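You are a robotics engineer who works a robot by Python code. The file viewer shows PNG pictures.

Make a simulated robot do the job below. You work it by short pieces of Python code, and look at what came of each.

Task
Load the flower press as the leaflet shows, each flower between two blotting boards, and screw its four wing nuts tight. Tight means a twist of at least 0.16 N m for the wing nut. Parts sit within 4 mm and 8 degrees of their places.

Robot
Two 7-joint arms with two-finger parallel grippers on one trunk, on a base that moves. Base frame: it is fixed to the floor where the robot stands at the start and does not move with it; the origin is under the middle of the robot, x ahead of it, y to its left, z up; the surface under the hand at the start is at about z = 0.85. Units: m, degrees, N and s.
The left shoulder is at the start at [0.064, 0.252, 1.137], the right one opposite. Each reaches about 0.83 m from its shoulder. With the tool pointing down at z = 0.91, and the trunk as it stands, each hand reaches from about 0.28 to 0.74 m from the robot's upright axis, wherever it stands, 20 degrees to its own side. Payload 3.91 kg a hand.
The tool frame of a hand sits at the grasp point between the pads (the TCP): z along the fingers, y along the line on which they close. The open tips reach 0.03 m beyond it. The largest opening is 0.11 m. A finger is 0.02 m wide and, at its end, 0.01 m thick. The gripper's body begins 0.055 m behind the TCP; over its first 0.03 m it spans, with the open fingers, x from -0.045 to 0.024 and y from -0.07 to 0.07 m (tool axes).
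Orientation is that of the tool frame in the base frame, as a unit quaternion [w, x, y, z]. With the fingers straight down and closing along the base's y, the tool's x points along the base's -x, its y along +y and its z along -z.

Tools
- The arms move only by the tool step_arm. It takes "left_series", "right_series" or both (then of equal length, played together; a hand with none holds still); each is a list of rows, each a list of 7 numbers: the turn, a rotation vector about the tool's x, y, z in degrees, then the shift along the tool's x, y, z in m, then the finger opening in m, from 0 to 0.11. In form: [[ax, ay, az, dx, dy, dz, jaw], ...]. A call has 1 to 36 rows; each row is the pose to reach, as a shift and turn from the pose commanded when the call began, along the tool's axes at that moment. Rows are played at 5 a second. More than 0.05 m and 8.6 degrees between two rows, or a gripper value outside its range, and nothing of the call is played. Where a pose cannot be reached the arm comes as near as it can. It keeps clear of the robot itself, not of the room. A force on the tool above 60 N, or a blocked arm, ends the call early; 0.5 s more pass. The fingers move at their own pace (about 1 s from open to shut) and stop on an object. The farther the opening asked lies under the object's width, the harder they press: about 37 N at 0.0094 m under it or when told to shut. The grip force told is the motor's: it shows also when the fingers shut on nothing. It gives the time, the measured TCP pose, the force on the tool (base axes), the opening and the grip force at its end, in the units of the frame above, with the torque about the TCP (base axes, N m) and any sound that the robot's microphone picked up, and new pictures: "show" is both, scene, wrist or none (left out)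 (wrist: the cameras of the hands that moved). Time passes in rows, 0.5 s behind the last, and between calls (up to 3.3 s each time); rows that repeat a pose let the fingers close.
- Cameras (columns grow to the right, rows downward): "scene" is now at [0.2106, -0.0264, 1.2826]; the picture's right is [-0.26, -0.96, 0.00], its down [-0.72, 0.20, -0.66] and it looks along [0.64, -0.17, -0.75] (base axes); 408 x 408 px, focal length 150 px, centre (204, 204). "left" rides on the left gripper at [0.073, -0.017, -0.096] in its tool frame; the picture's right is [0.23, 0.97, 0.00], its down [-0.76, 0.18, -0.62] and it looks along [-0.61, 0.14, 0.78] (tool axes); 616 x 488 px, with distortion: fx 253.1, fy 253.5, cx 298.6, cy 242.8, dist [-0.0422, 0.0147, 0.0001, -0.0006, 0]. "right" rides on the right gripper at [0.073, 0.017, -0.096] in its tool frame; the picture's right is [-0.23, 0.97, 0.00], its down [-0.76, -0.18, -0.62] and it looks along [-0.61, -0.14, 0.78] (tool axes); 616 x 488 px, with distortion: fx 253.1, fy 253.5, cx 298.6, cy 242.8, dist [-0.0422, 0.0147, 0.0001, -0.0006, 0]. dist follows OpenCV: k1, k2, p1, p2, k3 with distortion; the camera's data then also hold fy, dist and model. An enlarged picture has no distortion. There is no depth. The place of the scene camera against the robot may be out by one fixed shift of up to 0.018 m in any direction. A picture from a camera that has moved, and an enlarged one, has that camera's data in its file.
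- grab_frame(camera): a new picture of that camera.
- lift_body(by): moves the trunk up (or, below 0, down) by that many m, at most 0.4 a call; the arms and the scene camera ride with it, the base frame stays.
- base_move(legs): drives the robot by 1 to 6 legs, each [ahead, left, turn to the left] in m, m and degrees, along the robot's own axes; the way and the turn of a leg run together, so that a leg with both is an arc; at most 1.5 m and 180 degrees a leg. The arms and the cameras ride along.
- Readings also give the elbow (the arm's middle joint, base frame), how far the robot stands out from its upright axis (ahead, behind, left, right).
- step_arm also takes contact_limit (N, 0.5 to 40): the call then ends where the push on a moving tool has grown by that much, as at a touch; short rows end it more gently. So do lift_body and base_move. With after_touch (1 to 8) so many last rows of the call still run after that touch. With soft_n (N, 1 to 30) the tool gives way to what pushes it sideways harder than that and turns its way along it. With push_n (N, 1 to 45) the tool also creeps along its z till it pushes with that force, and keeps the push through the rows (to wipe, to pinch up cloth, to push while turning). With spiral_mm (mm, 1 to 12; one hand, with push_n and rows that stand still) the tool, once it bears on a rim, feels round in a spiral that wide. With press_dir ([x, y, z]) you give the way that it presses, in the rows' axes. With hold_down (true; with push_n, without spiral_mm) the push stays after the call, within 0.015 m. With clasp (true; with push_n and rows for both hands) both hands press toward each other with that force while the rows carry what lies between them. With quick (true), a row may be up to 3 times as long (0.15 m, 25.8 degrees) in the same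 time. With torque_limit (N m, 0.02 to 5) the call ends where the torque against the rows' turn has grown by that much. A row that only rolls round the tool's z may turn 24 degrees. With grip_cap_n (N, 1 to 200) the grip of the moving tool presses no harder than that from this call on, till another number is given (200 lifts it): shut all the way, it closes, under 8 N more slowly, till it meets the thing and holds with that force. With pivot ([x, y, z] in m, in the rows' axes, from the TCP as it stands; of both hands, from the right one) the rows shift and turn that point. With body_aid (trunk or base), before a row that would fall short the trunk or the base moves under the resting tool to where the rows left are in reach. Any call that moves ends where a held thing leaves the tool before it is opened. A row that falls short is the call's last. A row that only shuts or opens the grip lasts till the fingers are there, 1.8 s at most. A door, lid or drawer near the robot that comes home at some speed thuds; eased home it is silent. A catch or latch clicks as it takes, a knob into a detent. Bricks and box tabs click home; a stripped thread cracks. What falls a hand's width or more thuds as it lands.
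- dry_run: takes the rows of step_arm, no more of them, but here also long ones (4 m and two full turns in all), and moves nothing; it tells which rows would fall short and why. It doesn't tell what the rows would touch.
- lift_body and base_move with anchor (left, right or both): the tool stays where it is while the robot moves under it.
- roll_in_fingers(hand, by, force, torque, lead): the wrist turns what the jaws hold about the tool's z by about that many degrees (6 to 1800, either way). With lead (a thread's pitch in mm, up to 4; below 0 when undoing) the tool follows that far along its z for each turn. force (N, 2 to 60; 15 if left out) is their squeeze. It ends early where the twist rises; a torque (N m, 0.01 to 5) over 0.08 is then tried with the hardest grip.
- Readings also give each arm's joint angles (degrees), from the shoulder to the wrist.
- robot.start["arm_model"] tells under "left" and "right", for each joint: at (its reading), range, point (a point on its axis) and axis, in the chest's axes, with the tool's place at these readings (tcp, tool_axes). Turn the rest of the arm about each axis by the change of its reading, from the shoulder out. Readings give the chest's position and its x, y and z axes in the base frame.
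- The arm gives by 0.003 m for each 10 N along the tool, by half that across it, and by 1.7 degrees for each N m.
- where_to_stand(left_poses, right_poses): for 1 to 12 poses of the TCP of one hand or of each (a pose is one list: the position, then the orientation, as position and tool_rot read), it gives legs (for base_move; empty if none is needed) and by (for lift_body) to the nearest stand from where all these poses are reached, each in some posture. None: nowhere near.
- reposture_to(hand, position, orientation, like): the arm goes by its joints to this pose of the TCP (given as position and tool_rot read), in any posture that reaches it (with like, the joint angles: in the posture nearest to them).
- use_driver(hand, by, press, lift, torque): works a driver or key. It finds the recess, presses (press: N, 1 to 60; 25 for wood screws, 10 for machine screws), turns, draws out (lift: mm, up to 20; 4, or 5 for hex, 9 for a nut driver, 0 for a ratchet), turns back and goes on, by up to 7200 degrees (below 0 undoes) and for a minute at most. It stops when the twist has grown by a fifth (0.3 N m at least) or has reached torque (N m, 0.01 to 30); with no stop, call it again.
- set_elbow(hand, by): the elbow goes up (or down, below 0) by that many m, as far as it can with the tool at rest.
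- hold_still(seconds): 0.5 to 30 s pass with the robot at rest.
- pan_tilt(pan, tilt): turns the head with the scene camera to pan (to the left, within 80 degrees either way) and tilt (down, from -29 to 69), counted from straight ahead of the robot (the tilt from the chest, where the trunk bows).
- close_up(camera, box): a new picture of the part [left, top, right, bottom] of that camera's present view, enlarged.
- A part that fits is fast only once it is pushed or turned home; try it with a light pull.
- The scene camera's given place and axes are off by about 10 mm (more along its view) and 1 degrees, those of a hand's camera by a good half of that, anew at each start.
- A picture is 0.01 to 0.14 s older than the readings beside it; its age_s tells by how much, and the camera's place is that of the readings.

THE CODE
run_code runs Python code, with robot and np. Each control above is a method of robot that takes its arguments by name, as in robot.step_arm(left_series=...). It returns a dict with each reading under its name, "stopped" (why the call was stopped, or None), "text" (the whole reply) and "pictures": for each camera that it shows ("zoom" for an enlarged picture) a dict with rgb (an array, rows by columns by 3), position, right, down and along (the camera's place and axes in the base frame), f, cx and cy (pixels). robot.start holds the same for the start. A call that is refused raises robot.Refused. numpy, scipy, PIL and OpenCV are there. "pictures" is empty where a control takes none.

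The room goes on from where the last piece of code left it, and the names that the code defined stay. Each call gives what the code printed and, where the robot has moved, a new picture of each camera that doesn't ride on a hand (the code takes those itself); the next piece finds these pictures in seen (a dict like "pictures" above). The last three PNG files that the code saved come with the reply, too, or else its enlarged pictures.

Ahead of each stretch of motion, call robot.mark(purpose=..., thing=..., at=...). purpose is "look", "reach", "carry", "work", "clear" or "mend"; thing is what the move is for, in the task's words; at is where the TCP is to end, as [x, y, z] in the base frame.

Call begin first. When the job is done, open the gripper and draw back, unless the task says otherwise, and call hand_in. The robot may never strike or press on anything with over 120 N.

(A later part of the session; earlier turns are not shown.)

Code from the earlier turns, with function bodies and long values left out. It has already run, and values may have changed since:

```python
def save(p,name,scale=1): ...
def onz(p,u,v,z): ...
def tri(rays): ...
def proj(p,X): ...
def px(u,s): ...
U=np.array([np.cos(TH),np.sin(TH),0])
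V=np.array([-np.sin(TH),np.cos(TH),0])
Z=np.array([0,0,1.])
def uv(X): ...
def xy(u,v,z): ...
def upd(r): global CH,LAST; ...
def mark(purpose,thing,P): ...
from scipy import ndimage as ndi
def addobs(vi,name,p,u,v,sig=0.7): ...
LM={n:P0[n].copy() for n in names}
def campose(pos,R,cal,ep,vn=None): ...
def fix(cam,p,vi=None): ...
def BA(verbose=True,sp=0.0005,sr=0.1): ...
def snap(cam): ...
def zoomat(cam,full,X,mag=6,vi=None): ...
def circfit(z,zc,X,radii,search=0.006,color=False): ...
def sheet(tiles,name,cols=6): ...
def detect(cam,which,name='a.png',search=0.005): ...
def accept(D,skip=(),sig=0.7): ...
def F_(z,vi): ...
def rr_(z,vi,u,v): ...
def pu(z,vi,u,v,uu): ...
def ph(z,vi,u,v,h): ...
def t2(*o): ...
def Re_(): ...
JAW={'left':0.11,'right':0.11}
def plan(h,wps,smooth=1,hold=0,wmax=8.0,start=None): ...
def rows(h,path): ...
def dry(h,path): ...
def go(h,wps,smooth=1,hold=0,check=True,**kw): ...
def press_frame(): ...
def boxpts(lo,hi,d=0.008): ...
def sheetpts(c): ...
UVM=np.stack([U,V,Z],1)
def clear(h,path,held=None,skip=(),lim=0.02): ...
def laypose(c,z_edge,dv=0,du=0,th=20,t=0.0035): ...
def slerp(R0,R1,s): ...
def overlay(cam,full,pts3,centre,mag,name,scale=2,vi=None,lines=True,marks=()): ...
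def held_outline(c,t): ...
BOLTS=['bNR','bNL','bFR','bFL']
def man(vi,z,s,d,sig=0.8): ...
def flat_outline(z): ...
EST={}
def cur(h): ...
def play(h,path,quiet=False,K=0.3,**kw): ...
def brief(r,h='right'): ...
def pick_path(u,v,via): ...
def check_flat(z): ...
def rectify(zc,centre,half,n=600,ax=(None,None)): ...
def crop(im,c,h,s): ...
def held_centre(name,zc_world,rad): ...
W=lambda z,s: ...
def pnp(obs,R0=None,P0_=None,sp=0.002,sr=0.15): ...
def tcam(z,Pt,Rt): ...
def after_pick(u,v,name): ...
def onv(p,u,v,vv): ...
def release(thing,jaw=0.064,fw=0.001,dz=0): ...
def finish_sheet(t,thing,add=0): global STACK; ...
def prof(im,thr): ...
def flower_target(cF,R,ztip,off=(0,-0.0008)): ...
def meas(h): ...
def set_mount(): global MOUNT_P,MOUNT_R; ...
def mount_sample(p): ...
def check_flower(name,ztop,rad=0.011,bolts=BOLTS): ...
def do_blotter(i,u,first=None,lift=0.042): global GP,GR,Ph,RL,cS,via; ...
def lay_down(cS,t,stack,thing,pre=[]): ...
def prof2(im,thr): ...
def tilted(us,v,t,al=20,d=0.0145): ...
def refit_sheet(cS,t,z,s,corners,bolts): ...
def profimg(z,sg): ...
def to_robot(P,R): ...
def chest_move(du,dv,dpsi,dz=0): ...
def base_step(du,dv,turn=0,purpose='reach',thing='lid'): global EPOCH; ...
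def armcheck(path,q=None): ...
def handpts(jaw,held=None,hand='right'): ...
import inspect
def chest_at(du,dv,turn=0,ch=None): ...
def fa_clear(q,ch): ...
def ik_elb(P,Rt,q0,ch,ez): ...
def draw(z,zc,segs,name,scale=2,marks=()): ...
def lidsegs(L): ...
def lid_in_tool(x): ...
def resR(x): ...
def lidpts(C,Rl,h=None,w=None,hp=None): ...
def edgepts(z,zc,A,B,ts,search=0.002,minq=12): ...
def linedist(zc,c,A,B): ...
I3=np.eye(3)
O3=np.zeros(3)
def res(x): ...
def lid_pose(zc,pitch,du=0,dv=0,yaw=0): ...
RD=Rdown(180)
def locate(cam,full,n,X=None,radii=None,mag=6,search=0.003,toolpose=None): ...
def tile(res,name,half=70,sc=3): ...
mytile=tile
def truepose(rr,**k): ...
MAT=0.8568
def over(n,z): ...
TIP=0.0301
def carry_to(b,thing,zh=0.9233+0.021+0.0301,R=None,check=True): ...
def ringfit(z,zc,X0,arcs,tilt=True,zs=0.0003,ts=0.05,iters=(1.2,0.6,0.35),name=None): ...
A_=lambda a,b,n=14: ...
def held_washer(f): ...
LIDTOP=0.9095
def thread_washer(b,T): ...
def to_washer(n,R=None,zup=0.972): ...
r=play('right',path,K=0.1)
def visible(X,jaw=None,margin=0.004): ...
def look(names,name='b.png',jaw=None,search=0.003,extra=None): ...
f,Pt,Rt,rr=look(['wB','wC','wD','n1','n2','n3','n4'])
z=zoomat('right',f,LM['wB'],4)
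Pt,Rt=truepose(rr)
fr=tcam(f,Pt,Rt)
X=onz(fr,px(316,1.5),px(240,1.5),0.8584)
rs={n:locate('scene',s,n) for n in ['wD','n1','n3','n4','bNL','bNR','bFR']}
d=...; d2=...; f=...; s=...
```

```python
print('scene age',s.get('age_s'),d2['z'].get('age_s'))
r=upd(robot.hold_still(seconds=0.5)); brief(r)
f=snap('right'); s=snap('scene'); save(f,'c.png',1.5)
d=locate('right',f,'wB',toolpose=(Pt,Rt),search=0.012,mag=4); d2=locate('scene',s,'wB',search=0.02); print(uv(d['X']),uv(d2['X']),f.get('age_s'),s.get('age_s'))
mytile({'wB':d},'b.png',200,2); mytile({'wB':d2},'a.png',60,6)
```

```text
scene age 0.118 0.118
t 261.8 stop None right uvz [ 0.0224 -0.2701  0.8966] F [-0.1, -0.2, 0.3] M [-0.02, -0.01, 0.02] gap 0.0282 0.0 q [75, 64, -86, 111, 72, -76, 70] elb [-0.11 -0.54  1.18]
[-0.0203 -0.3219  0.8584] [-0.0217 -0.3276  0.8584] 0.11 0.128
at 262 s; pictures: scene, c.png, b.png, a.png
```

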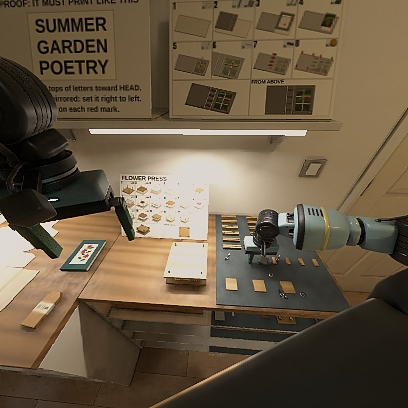

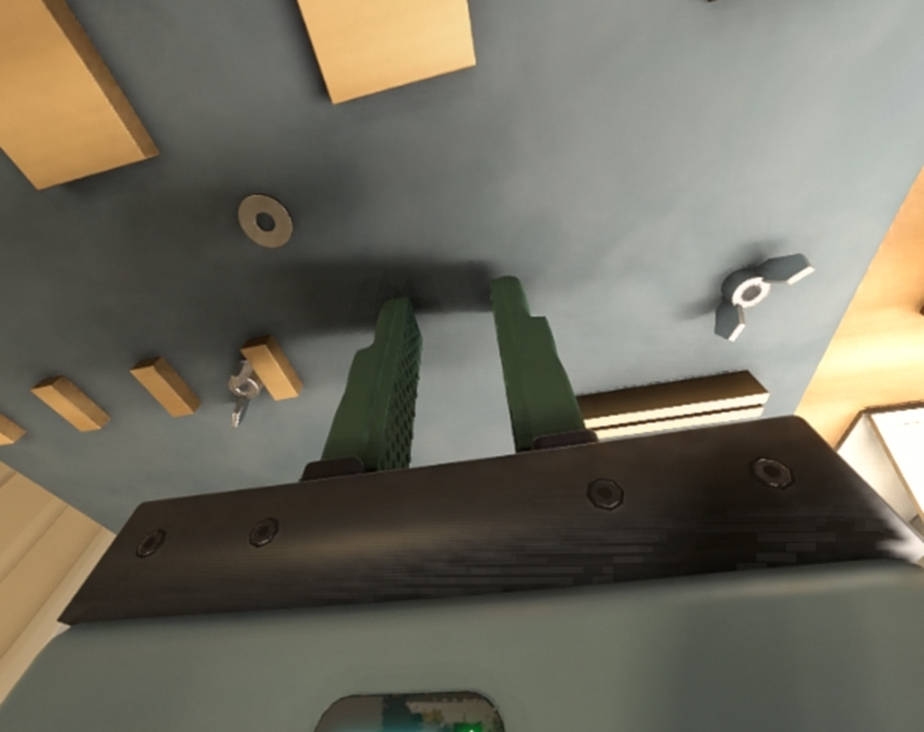

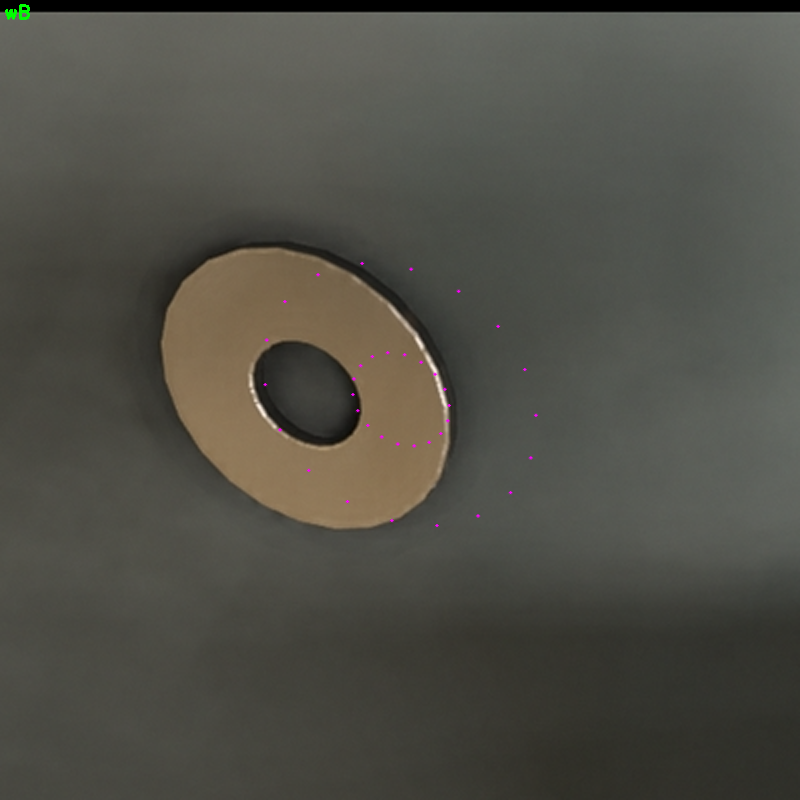

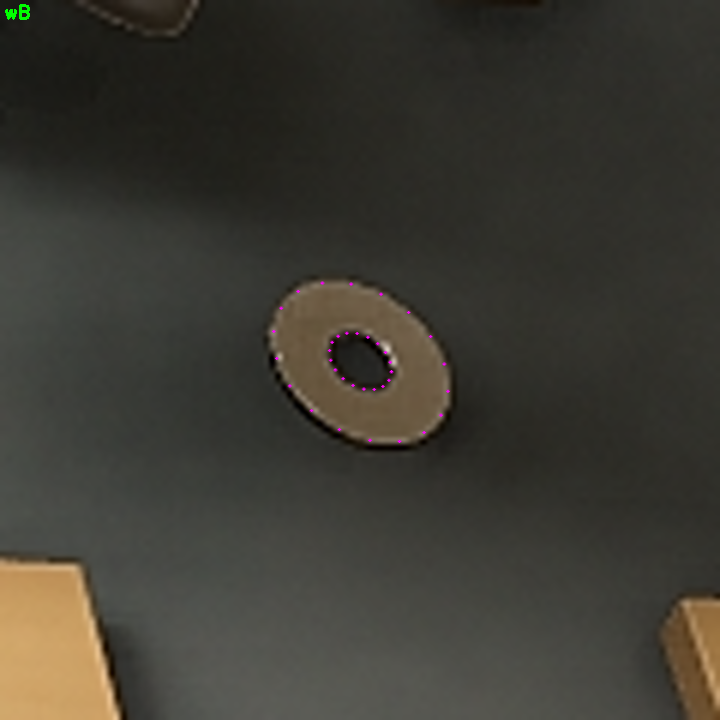

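```python
LM['wB']=d2['X']
r=upd(robot.hold_still(seconds=1.0))
f=snap('right'); s=snap('scene'); save(f,'c.png',1.5)
d2=locate('scene',s,'wB',search=0.02); print(uv(d2['X']))
LM['wB']=d2['X']
f,Pt,Rt,rr=look(['wB','n1','n3'])
mytile({'wB':d2},'a.png',90,4)
```

```text
[-0.0217 -0.3276  0.8584]
pnp shift mm [-0.08 -0.06 -0.53] deg [0.01 0.01 0.05] res mm 0.46
true [ 0.023  -0.2701  0.8956] meas [ 0.0225 -0.2701  0.8967] | wB [-0.42  0.19] 5.4; n1 [ 0.09 -0.02] 2.5; n3 [ 0.24 -0.03] 1.8;
at 263 s; pictures: scene, c.png, b.png, a.png
```

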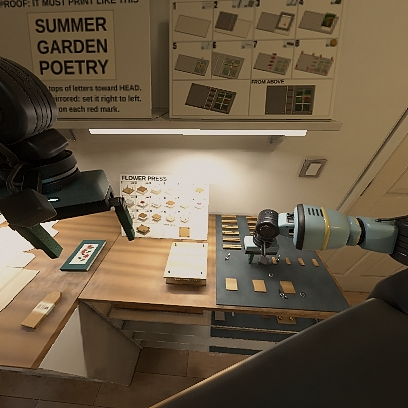

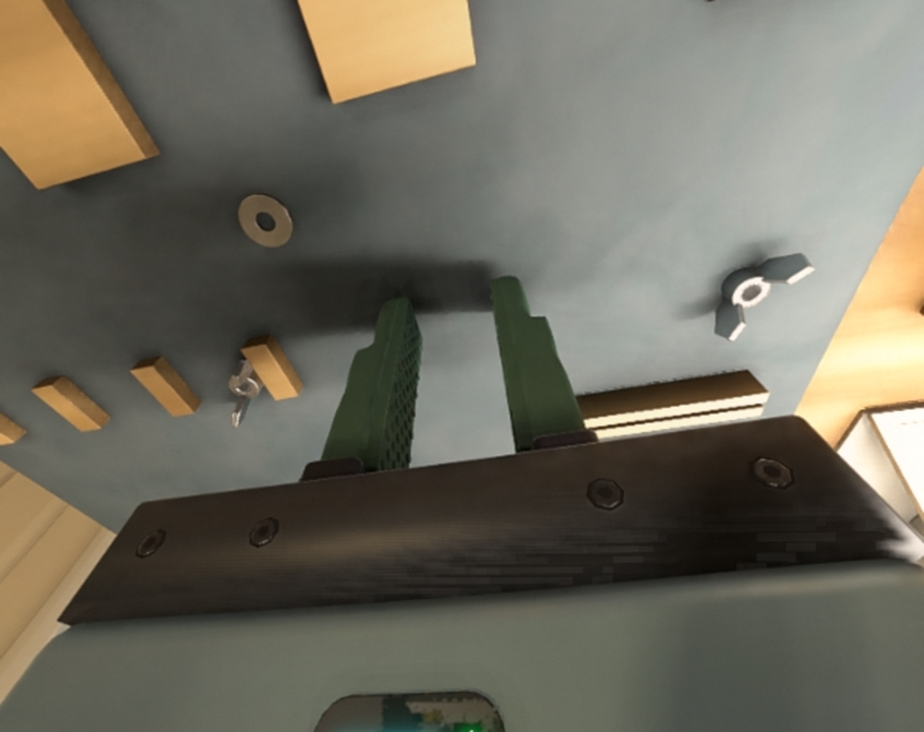

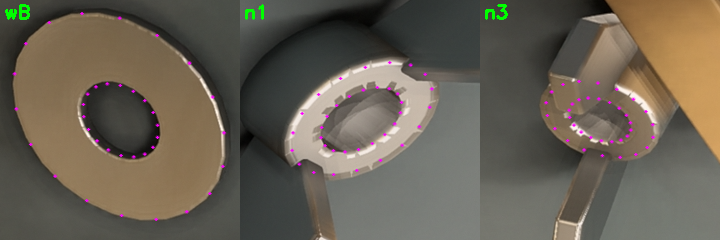

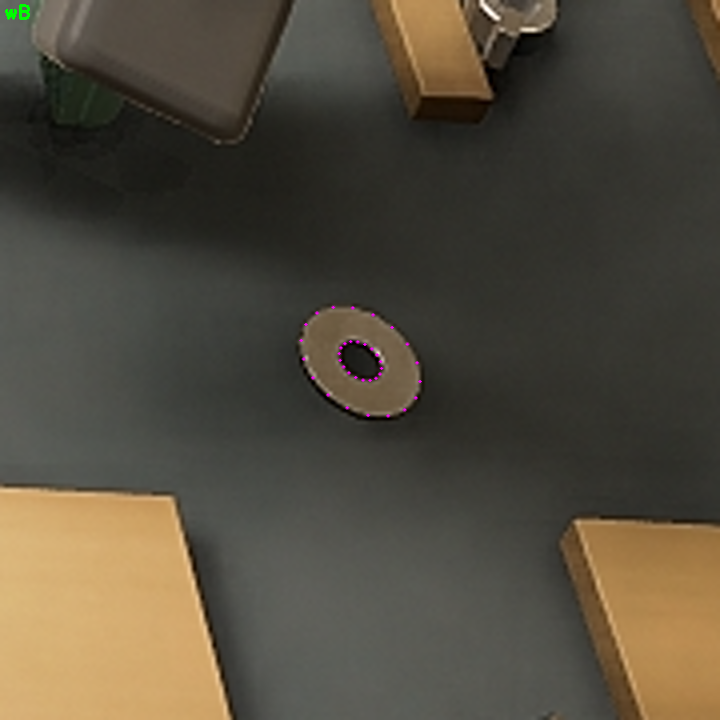

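```python
EST['right']=(Pt,Rt); LM['wB']=LM['wB']-0.0005*U+0.0001*V
Pa=over('wB',MAT+TIP+0.005)
path=plan('right',[((Pt+Pa)/2+0.008*Z,RD,0.028,0.09),(Pa+0.006*Z,RD,0.028,0.08),(Pa,RD,0.028,0.04)],smooth=1,hold=1)
mark('mend','washer',over('wB',MAT+TIP)); r=play('right',path,K=0.1)
f,Pt,Rt,rr=look(['wB','wD','n1','n3','n4','n2','wC'])
```

```text
t 264.7 stop None right uvz [-0.0223 -0.3263  0.892 ] F [0.0, 0.5, -0.4] M [-0.01, -0.03, 0.0] gap 0.0282 0.0 q [70, 76, -86, 121, 69, -71, 69] elb [-0.16 -0.59  1.19]
   err mm [-0.   1.2  0.1] deg [ 0.01 -0.11 -0.37]
pnp shift mm [-0.44  0.04  0.52] deg [-0.09  0.04 -0.27] res mm 0.22
true [-0.0227 -0.3273  0.8924] meas [-0.0223 -0.3263  0.892 ] | wB [-0.14 -0.2 ] 4.7; wD [0.09 0.02] 5.9; n1 [0.01 0.08] 2.7; n4 [0.01 0.01] 2.9;
at 265 s; pictures: scene, b.png
```

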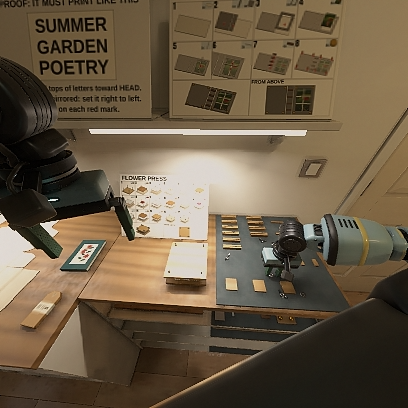

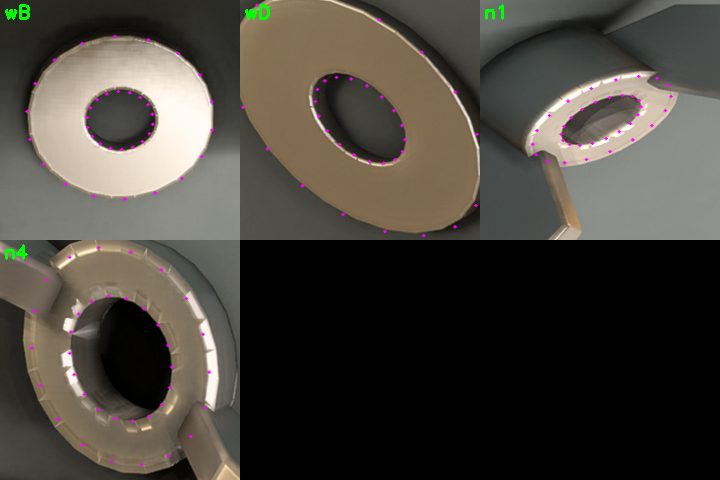

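```python
def grip_washer(n,Pt,Rt,R=None):
    R=RD if R is None else R
    EST['right']=(Pt,Rt); Pg=over(n,MAT+TIP-0.0008)
    r=play('right',plan('right',[(Pg,R,0.024,0.016)],smooth=0,hold=2),K=0); F=r['right_mean force'][2]; print('F',F)
    for k in range(3):
        if F>0.9: break
        Pg=Pg-0.0007*Z; r=play('right',[(Pg,R,0.024)]*3,K=0,quiet=True); F=r['right_mean force'][2]; print('F',F)
    dz=np.clip((F-2.0)*0.0003,0,0.001)
    r=play('right',[(Pg+dz*Z,R,0.0)]*2,K=0,grip_cap_n=12); return r
r=grip_washer('wB',Pt,Rt)
f=snap('right'); hw=held_washer(f); mytile({'held':hw},'b.png',150,2)
def carry_to(b,R=None,zh=0.975,gap=0.006):
    R=RD if R is None else R
    Pc,Rc=cur('right'); Ph=over(b,0.9233+TIP+gap); d=Ph-Pc; d[2]=0; n=d/np.linalg.norm(d)
    path=plan('right',[(Pc+0.012*Z,Rc,0,0.05),(Pc+0.05*Z+0.01*n,Rc,0,0.13),(np.r_[(Pc+0.05*n)[:2],zh],slerp(Rc,R,0.2),0,0.18),(np.r_[(Ph-0.025*n)[:2],zh],R,0,0.2),(Ph+0.008*Z-0.002*n,R,0,0.08),(Ph,R,0,0.035)],smooth=1,hold=2)
    return path,Ph
path,Ph=carry_to('bFR'); clear('right',path[1:]); armcheck(path); print(dry('right',path))
```

```text
t 265.7 stop None right uvz [-0.0215 -0.3272  0.8891] F [-1.3, -0.9, 5.6] M [0.0, 0.07, 0.01] gap 0.0245 0.1 q [70, 76, -87, 120, 69, -71, 69] elb [-0.15 -0.58  1.19]
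   err mm [0.8 0.3 3. ] deg [0.11 0.01 0.21]
F 5.59
t 266.9 stop None right uvz [-0.0211 -0.3273  0.8891] F [0.7, -0.3, -0.4] M [0.02, -0.02, -0.01] gap 0.0164 10.4 q [70, 76, -87, 120, 69, -71, 69] elb [-0.15 -0.58  1.19]
   err mm [1.2 0.3 2. ] deg [-0.01  0.11  0.1 ]
washer in tool mm [-0.47 -0.99 32.63] tilt [-0.4 -0.2]
clearance mm: {'fing-bFR': (5.4, 13), 'fing-mat': (6.0, 0), 'fing-table': (12.0, 0)} rows 16
forearm clearance (0.091, 'leaf3', 14, 0.25) end q [ 85.  31. -82.  89.  76. -89.  78.] err 0.0 elbow [-0.0318 -0.3567  1.1624]
every row is in reach
at 267 s; pictures: scene, b.png
```

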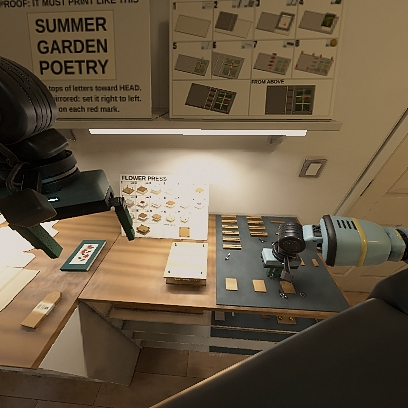

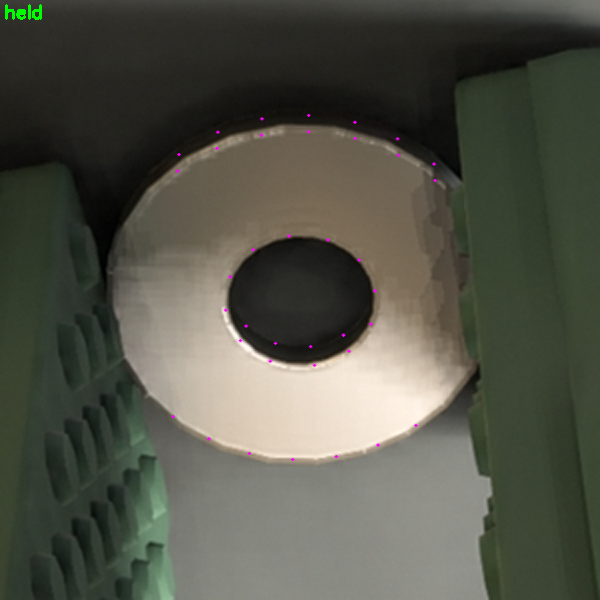

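```python
src=inspect.getsource(ringfit).replace("x[2]/zs,x[3:]/ts]","np.repeat(x[2]/zs/20,400),np.repeat(x[3:]/ts/3,9)]")
exec(src)
WARC=[(0.009,0,A_(-45,45)),(0.009,-0.0016,A_(-45,45)),(0.009,0,A_(135,225)),(0.0036,0,A_(-170,170,24)),(0.0035,-0.0016,A_(130,230,8))]
mark('carry','washer',over('bFR',LIDTOP+TIP)); r=play('right',path,K=0.1)
f,Pt,Rt,rr=look([b for b in BOLTS if b!='bFR']+['n1','n3','wC'],jaw=0.017)
hw=held_washer(f); z=hw['z']
print('washer-bolt',np.round((Pt+Rt@hw['T']-LM['bFR'])@UVM*1000,2))
draw(z,tcam(z,Pt,Rt),[],'a.png',marks=[LM['bFR']+0.0019*np.array([np.cos(a),np.sin(a),0]) for a in np.linspace(0,6.28,16)]+[Pt+Rt@hw['T']])
```

```text
t 270.4 stop None right uvz [ 0.0575 -0.0592  0.9589] F [0.3, 0.7, 0.2] M [0.01, -0.02, 0.01] gap 0.0164 10.6 q [85, 31, -82, 89, 76, -89, 79] elb [-0.03 -0.36  1.16]
   err mm [-0.9  0.8 -0.5] deg [-0.02  0.23  0.21]
pnp shift mm [-0.33  1.08  0.74] deg [0.11 0.04 0.04] res mm 0.43
true [ 0.058  -0.0589  0.9601] meas [ 0.0575 -0.0592  0.9589] | bFL [-0.17 -0.07] 5.8; n1 [ 0.42 -0.15] 2.1; wC [-0.13  0.04] 3.1; 
washer in tool mm [ 1.83 -0.37 28.58] tilt [0.9 1.6]
washer-bolt [-2.27  0.84  8.25]
at 270 s; pictures: scene, b.png, a.png
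```

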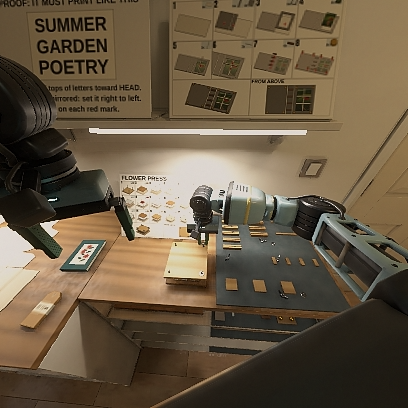

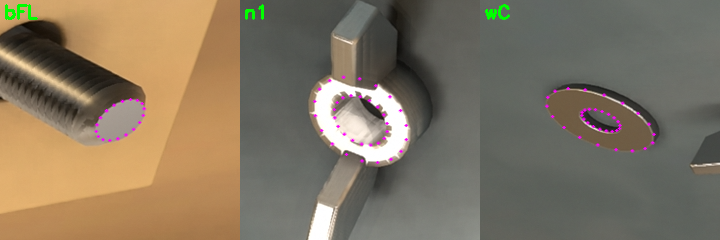

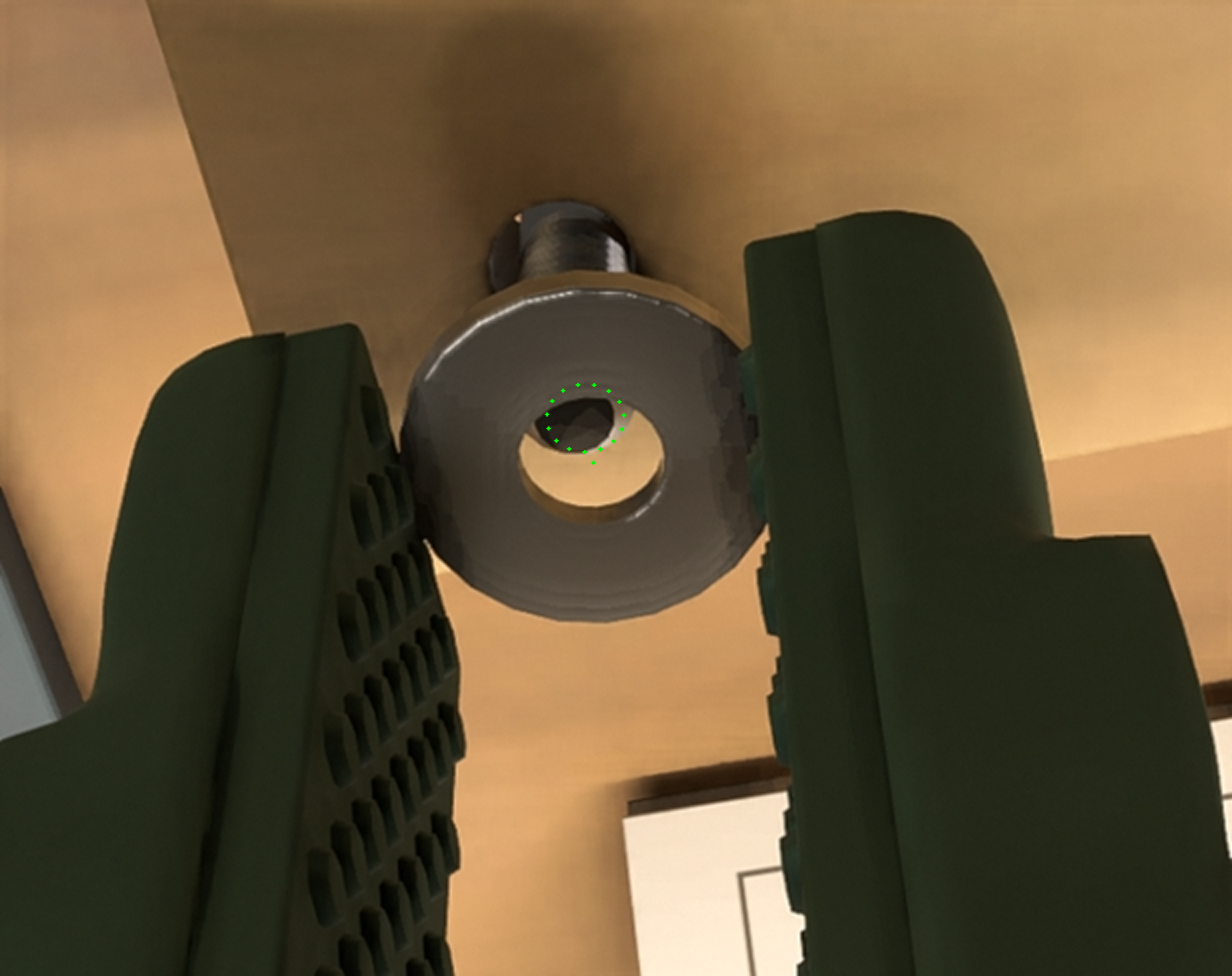

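```python
def bolt_in_hole(z,Pt,Rt,b,T):
    # far arc of the bolt's flat top, seen through the washer's hole
    zc=tcam(z,O3,I3); X=Rt.T@(LM[b]-Pt)
    Xb,_,pts=ringfit2(z,zc,X,[(0.0019,0,A_(75,285,30))]); return Xb,pts
def ringfit2(z,zc,X0,arcs,rng=0.0011):
    im=np.asarray(z['rgb'],float); g=[ndi.gaussian_filter(im[...,k],0.8) for k in range(3)]
    gx=[ndi.sobel(a,1) for a in g]; gy=[ndi.sobel(a,0) for a in g]
    up=np.array([0,0,-1.]); e1=zc['position']-X0; e1-=up*(e1@up); e1/=np.linalg.norm(e1); e2=np.cross(up,e1); B=np.stack([e1,e2,up],1)
    loc=np.vstack([np.stack([r_*np.cos(np.radians(a)),r_*np.sin(np.radians(a)),0*a+dz],1) for r_,dz,a in arcs]); tan=np.stack([-loc[:,1],loc[:,0],0*loc[:,0]],1)
    p=proj(zc,X0+loc@B.T); t=proj(zc,X0+(loc+0.01*tan)@B.T)-p; t/=np.linalg.norm(t,axis=1)[:,None]; n=np.stack([t[:,1],-t[:,0]],1); best=(-1,)
    for dx in np.arange(-rng,rng,0.00005):
        for dy in np.arange(-rng,rng,0.00005):
            q=proj(zc,X0+[dx,dy,0]+loc@B.T); co=q[:,::-1].T
            e=sum((ndi.map_coordinates(gx[k],co,order=1)*n[:,0]+ndi.map_coordinates(gy[k],co,order=1)*n[:,1])**2 for k in range(3))
            sc=(e**0.25).mean()
            if sc>best[0]: best=(sc,dx,dy,q)
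    return X0+[best[1],best[2],0],best[0],best[3]
def sight(b,others,zT=None):
    f,Pt,Rt,rr=look([k for k in BOLTS if k!=b]+others,jaw=0.017); hw=held_washer(f); z=hw['z']
    Xb,pts=bolt_in_hole(z,Pt,Rt,b,hw['T']); e=Rt@(hw['T']-Xb)
    print('washer-bolt by landmarks',np.round((Pt+Rt@hw['T']-LM[b])@UVM*1000,2),'direct',np.round(e@UVM*1000,2))
    hw['pts']=np.vstack([hw['pts'],np.repeat(pts,2,0)]); mytile({b:hw},'a.png',110,4)
    return Pt,Rt,e
e=np.array([-2.27,1.35,0])@UVM.T/1000; EST['right']=(Pt,Rt)
P1=np.r_[(Pt-e)[:2],0.9233+TIP+0.0013]
r=play('right',[((Pt+P1)/2-e*0.3,Rt,0),(P1,Rt,0),(P1,Rt,0)],K=0)
Pt,Rt,e=sight('bFR',['n1','n3','wC'])
```

```text
t 271.1 stop None right uvz [ 0.0598 -0.0621  0.9549] F [0.1, -0.2, 0.2] M [-0.02, 0.0, 0.01] gap 0.0164 11.1 q [84, 31, -82, 89, 76, -88, 78] elb [-0.03 -0.36  1.16]
   err mm [-0.4 -1.9  0.2] deg [-0.12  0.05  0.04]
pnp shift mm [-0.65 -1.13  0.94] deg [ 0.02  0.03 -0.01] res mm 0.49
true [ 0.0596 -0.0613  0.9556] meas [ 0.0598 -0.0621  0.9549] | bFL [-0.17 -0.05] 4.3; n1 [ 0.47 -0.2 ] 2.2; wC [-0.14  0.07] 3.7; 
washer in tool mm [ 1.86 -0.41 28.58] tilt [0.5 1.5]
washer-bolt by landmarks [-0.7  -1.67  3.82] direct [-0.65 -1.02  3.82]
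at 271 s; pictures: scene, b.png, a.png
```

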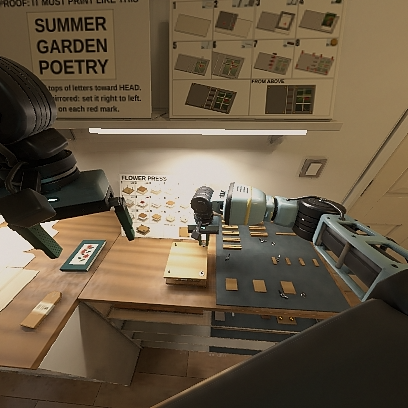

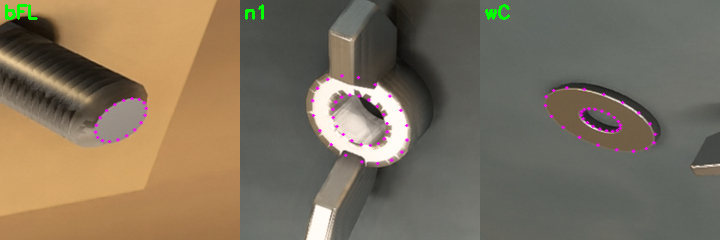

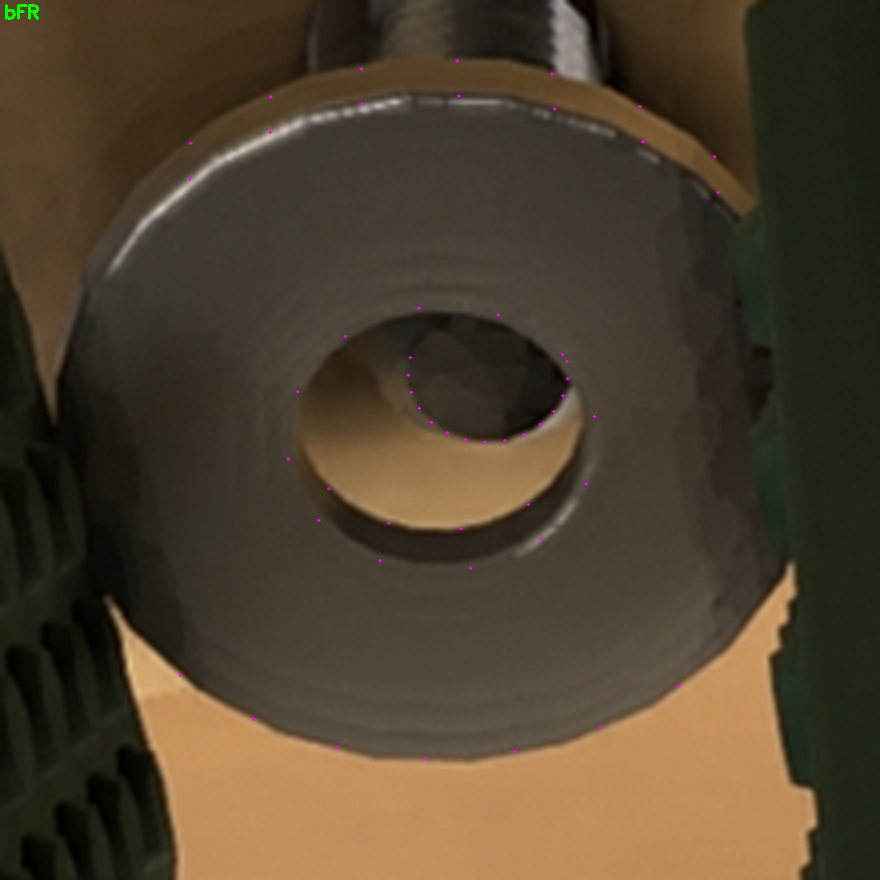

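```python
LOG=[]
def thread(b,Pt,Rt,e,g=0.8,lim=2.0):
    EST['right']=(Pt,Rt); P1=Pt-e*[g,g,0]; P1[2]=min(Pt[2],0.9233+TIP+0.0012); Pe=np.r_[P1[:2],LIDTOP+TIP+0.001]
    mark('carry','washer',Pe)
    return play('right',[(P1,Rt,0)]+plan('right',[(P1-0.004*Z,Rt,0,0.01),(Pe,Rt,0,0.022)],smooth=0,start=(P1,Rt)),contact_limit=lim,K=0)
r=thread('bFR',Pt,Rt,e)
f=snap('right'); z=zoomat('right',f,over('bFR',0.918),5); save(z,'a.png',2)
```

```text
t 272.7 stop None right uvz [ 0.0593 -0.0603  0.9393] F [0.3, 0.2, 2.7] M [0.05, 0.0, -0.03] gap 0.0164 10.2 q [83, 30, -83, 88, 74, -87, 78] elb [-0.03 -0.36  1.15]
   err mm [-0.9  0.2 -1.3] deg [-0.14  0.02  0.06]
at 273 s; pictures: scene, a.png
```

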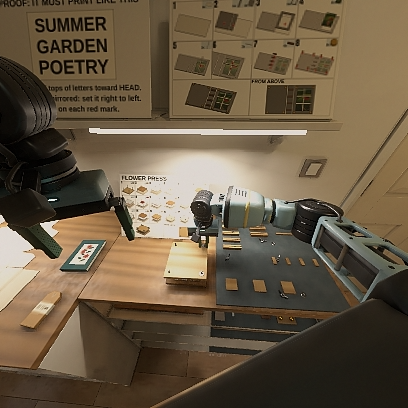

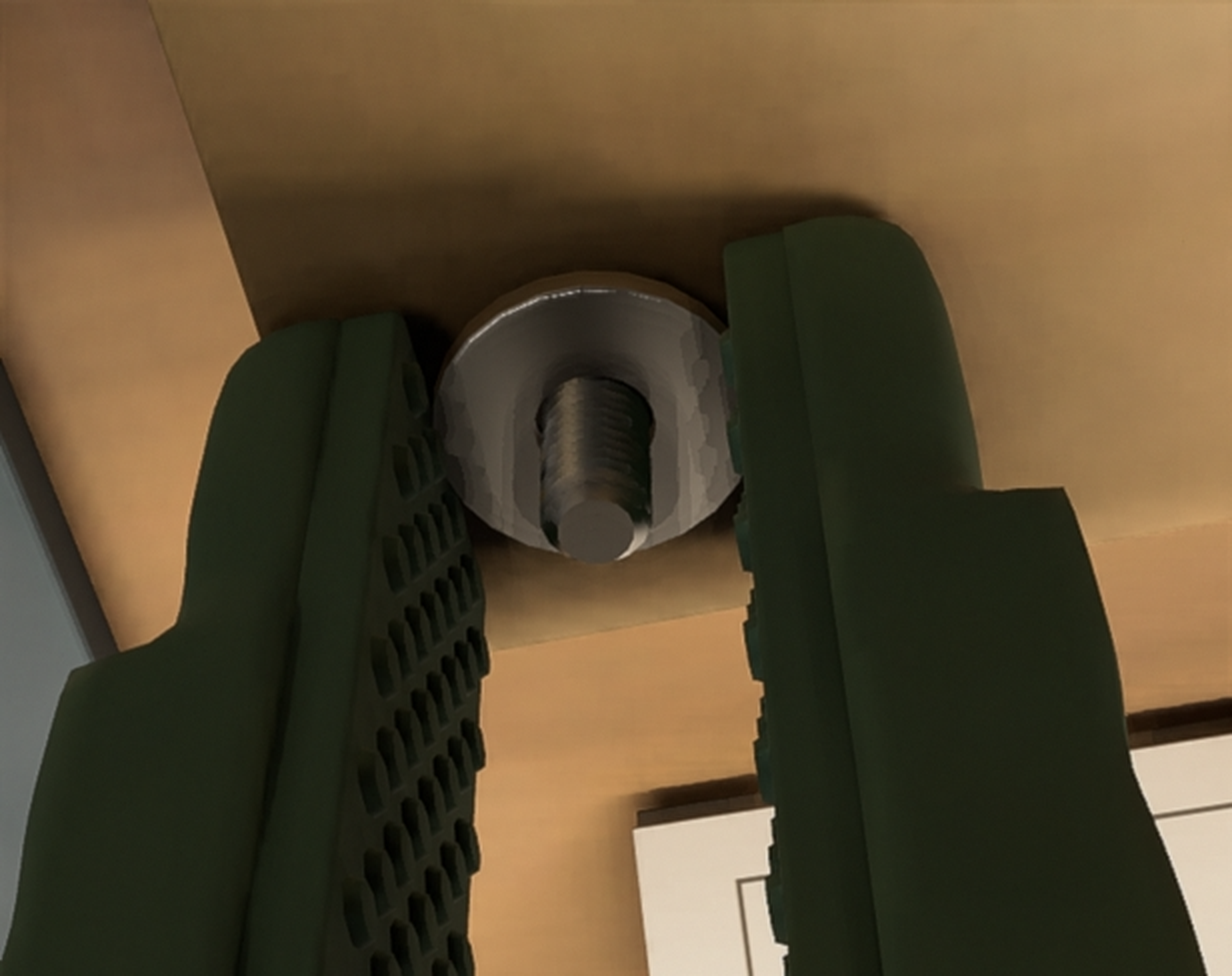

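```python
def to_washer(n,R=None,zup=0.972,jaw=0.027):
    R=RD if R is None else R
    Pc,Rc=cur('right'); Pa=over(n,MAT+TIP+0.006); d=Pa-Pc; d[2]=0; L_=np.linalg.norm(d); e=d/L_
    j0=JAW['right']; JAW['right']=jaw
    out=plan('right',[(Pc+0.018*Z,Rc,jaw,0.07),(np.r_[(Pc+0.025*e)[:2],zup],slerp(Rc,R,0.1),jaw,0.13),(np.r_[(Pa-0.04*e)[:2],0.955],R,jaw,0.2),(over(n,0.92),R,jaw,0.14),(Pa,R,jaw,0.055)],smooth=1,hold=1)
    JAW['right']=j0
    return [(Pc,Rc,jaw)],out
rel_,path=to_washer('wC')
clear('right',path[1:],skip=('bFR',)); armcheck(path); print(dry('right',rel_+path))
mark('clear','washer',cur('right')[0]+0.018*Z); r=play('right',rel_,K=0)
s=snap('scene'); d=locate('scene',s,'wC',search=0.006); print('wC',np.round((d['X']-LM['wC'])@UVM*1000,2),d['q'])
mark('reach','washer',over('wC',MAT+TIP)); r=play('right',path,K=0.1)
s=snap('scene'); zs=zoomat('scene',s,xy(0,0,0.91),6); save(zs,'a.png',2)
f,Pt,Rt,rr=look(['wC','n1','n2','n3','n4','wD']); save(f,'c.png',1.5)
```

```text
clearance mm: {'fing-mat': (5.9, 14), 'fing-n2': (7.9, 12), 'fing-plid': (8.1, 0), 'fing-table': (11.9, 14), 'fing-stack': (19.1, 0)} rows 16
forearm clearance (0.085, 'leaf3', 0, 0.25) end q [ 75.  67. -82.  86.  81. -73.  40.] err 0.0 elbow [-0.114  -0.5491  1.1779]
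every row is in reach
t 273.2 stop None right uvz [ 0.0593 -0.0603  0.9396] F [-0.1, 0.0, 0.3] M [0.0, 0.03, 0.01] gap 0.0273 0.0 q [83, 30, -83, 88, 74, -87, 78] elb [-0.03 -0.36  1.15]
   err mm [-0.9  0.2 -1. ] deg [-0.14  0.02  0.06]
wC [0.51 0.26 0.  ] 1.7652818937050179
t 276.9 stop None right uvz [ 0.1295 -0.3815  0.8929] F [0.8, 0.1, 0.9] M [0.01, 0.02, -0.03] gap 0.0273 0.1 q [75, 67, -83, 85, 81, -73, 40] elb [-0.11 -0.55  1.18]
   err mm [ 2. -1.  0.] deg [-0.01  0.11  0.1 ]
pnp shift mm [ 1.12 -1.05 -1.48] deg [-0.01 -0.    0.01] res mm 0.07
true [ 0.1288 -0.3817  0.8914] meas [ 0.1295 -0.3815  0.8929] | wC [-0.06 -0.05] 4.8; n2 [0.06 0.07] 3.3;
at 277 s; pictures: scene, a.png, b.png, c.png
```

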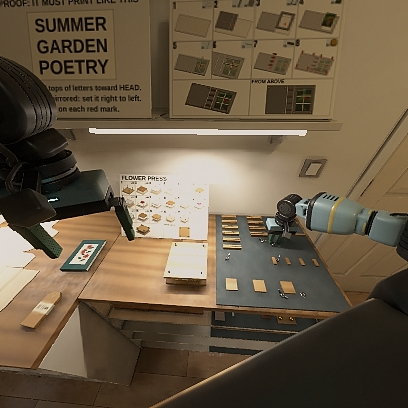

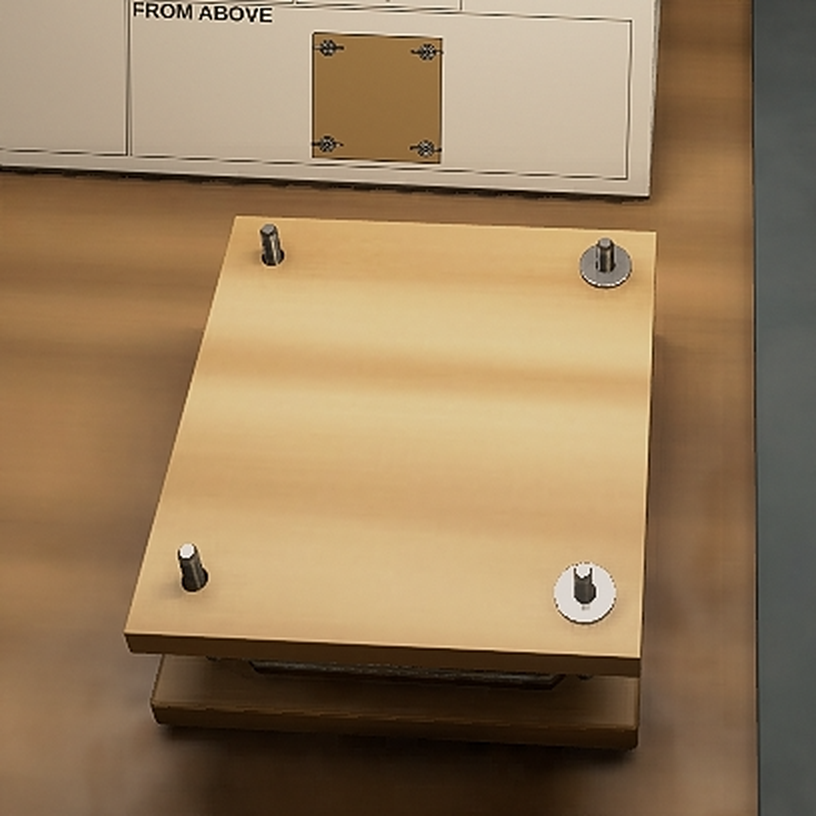

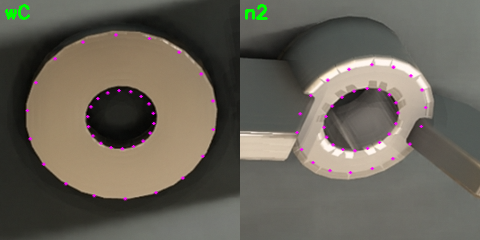

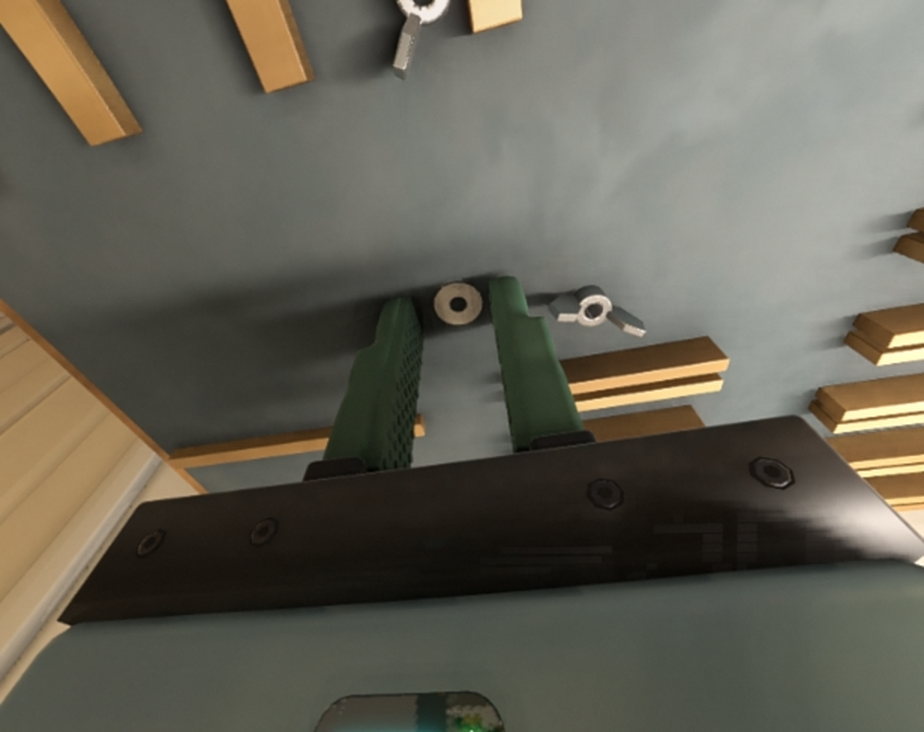

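```python
r=grip_washer('wC',Pt,Rt)
f=snap('right'); hw=held_washer(f); mytile({'held':hw},'b.png',150,2)
path,Ph=carry_to('bFL',gap=0.005); clear('right',path[1:],lim=0.04); armcheck(path); print(dry('right',path))
```

```text
t 277.8 stop None right uvz [ 0.1263 -0.3795  0.8875] F [-1.0, -0.1, 2.3] M [-0.02, -0.04, -0.01] gap 0.0242 0.1 q [75, 67, -83, 85, 81, -72, 40] elb [-0.11 -0.55  1.18]
   err mm [-1.1  1.1  1.4] deg [ 0.  -0.   0.1]
F 2.48
t 279.0 stop None right uvz [ 0.1264 -0.3793  0.8875] F [-0.5, 0.1, 3.7] M [-0.04, 0.03, 0.02] gap 0.016 11.1 q [75, 67, -83, 85, 81, -72, 40] elb [-0.11 -0.55  1.18]
   err mm [-1.1  1.3  1.3] deg [0.  0.  0.1]
washer in tool mm [ 0.12 -0.6  28.7 ] tilt [-0.4 -0.1]
clearance mm: {'fing-bFL': (4.4, 17), 'fing-mat': (5.3, 0), 'fing-table': (11.3, 0), 'fing-n2': (16.9, 1), 'fing-plid': (19.4, 17), 'fing-bFR': (21.0, 11), 'fing-railC': (26.9, 0), 'fing-stack': (30.4, 17), 'body-leaf3': (36.3, 9), 'body-leaf2': (37.5, 9)} rows 20
forearm clearance (0.079, 'leaf3', 13, 0.25) end q [ 87.  10. -83.  66.  76. -88.  77.] err 0.0 elbow [-0.0403 -0.2368  1.1665]
every row is in reach
at 279 s; pictures: scene, b.png
```

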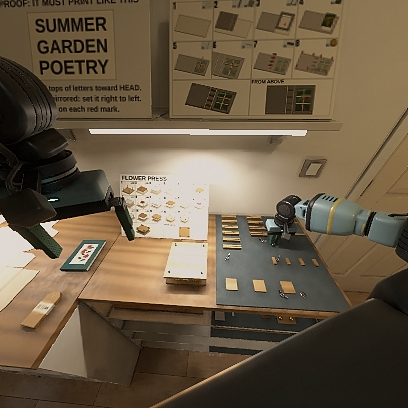

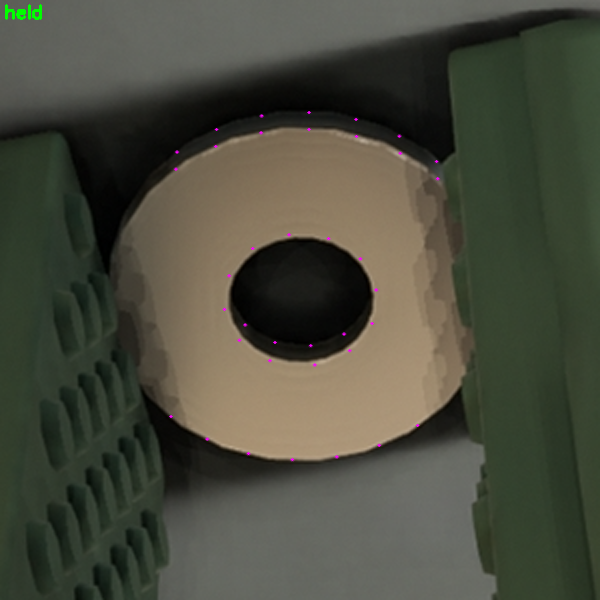

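```python
def carry_to(b,R=None,zh=0.975,gap=0.006,off=O3):
    R=RD if R is None else R
    Pc,Rc=cur('right'); Ph=over(b,0.9233+TIP+gap)-(R@off)*[1,1,0]; d=Ph-Pc; d[2]=0; n=d/np.linalg.norm(d)
    path=plan('right',[(Pc+0.012*Z,Rc,0,0.05),(Pc+0.05*Z+0.01*n,Rc,0,0.13),(np.r_[(Pc+0.05*n)[:2],zh],slerp(Rc,R,0.2),0,0.18),(np.r_[(Ph-0.025*n)[:2],zh],R,0,0.2),(Ph+0.008*Z-0.002*n,R,0,0.08),(Ph,R,0,0.035)],smooth=1,hold=2)
    return path,Ph
path,Ph=carry_to('bFL',gap=0.003,off=hw['T'])
mark('carry','washer',over('bFL',LIDTOP+TIP)); r=play('right',path,K=0.1)
Pt,Rt,e=sight('bFL',['n1','n2','n3']); save(snap('right'),'c.png',1.5)
```

```text
t 283.4 stop None right uvz [0.0586 0.0578 0.9565] F [0.3, -0.1, 0.6] M [-0.02, 0.01, 0.0] gap 0.0164 10.9 q [86, 10, -82, 66, 74, -88, 76] elb [-0.04 -0.23  1.16]
   err mm [-0.   0.4  0.1] deg [0.  0.  0.1]
pnp shift mm [0.08 3.27 0.15] deg [ 0.02  0.03 -0.07] res mm 0.11
true [0.0587 0.0607 0.9566] meas [0.0586 0.0578 0.9565] | bFR [-0.13  0.04] 2.7; n1 [ 0.1  -0.08] 1.8; 
washer in tool mm [ 0.15 -0.41 28.55] tilt [1.4 1.7]
washer-bolt by landmarks [0.03 3.51 4.72] direct [-0.07  2.66  4.72]
at 283 s; pictures: scene, b.png, a.png, c.png
```

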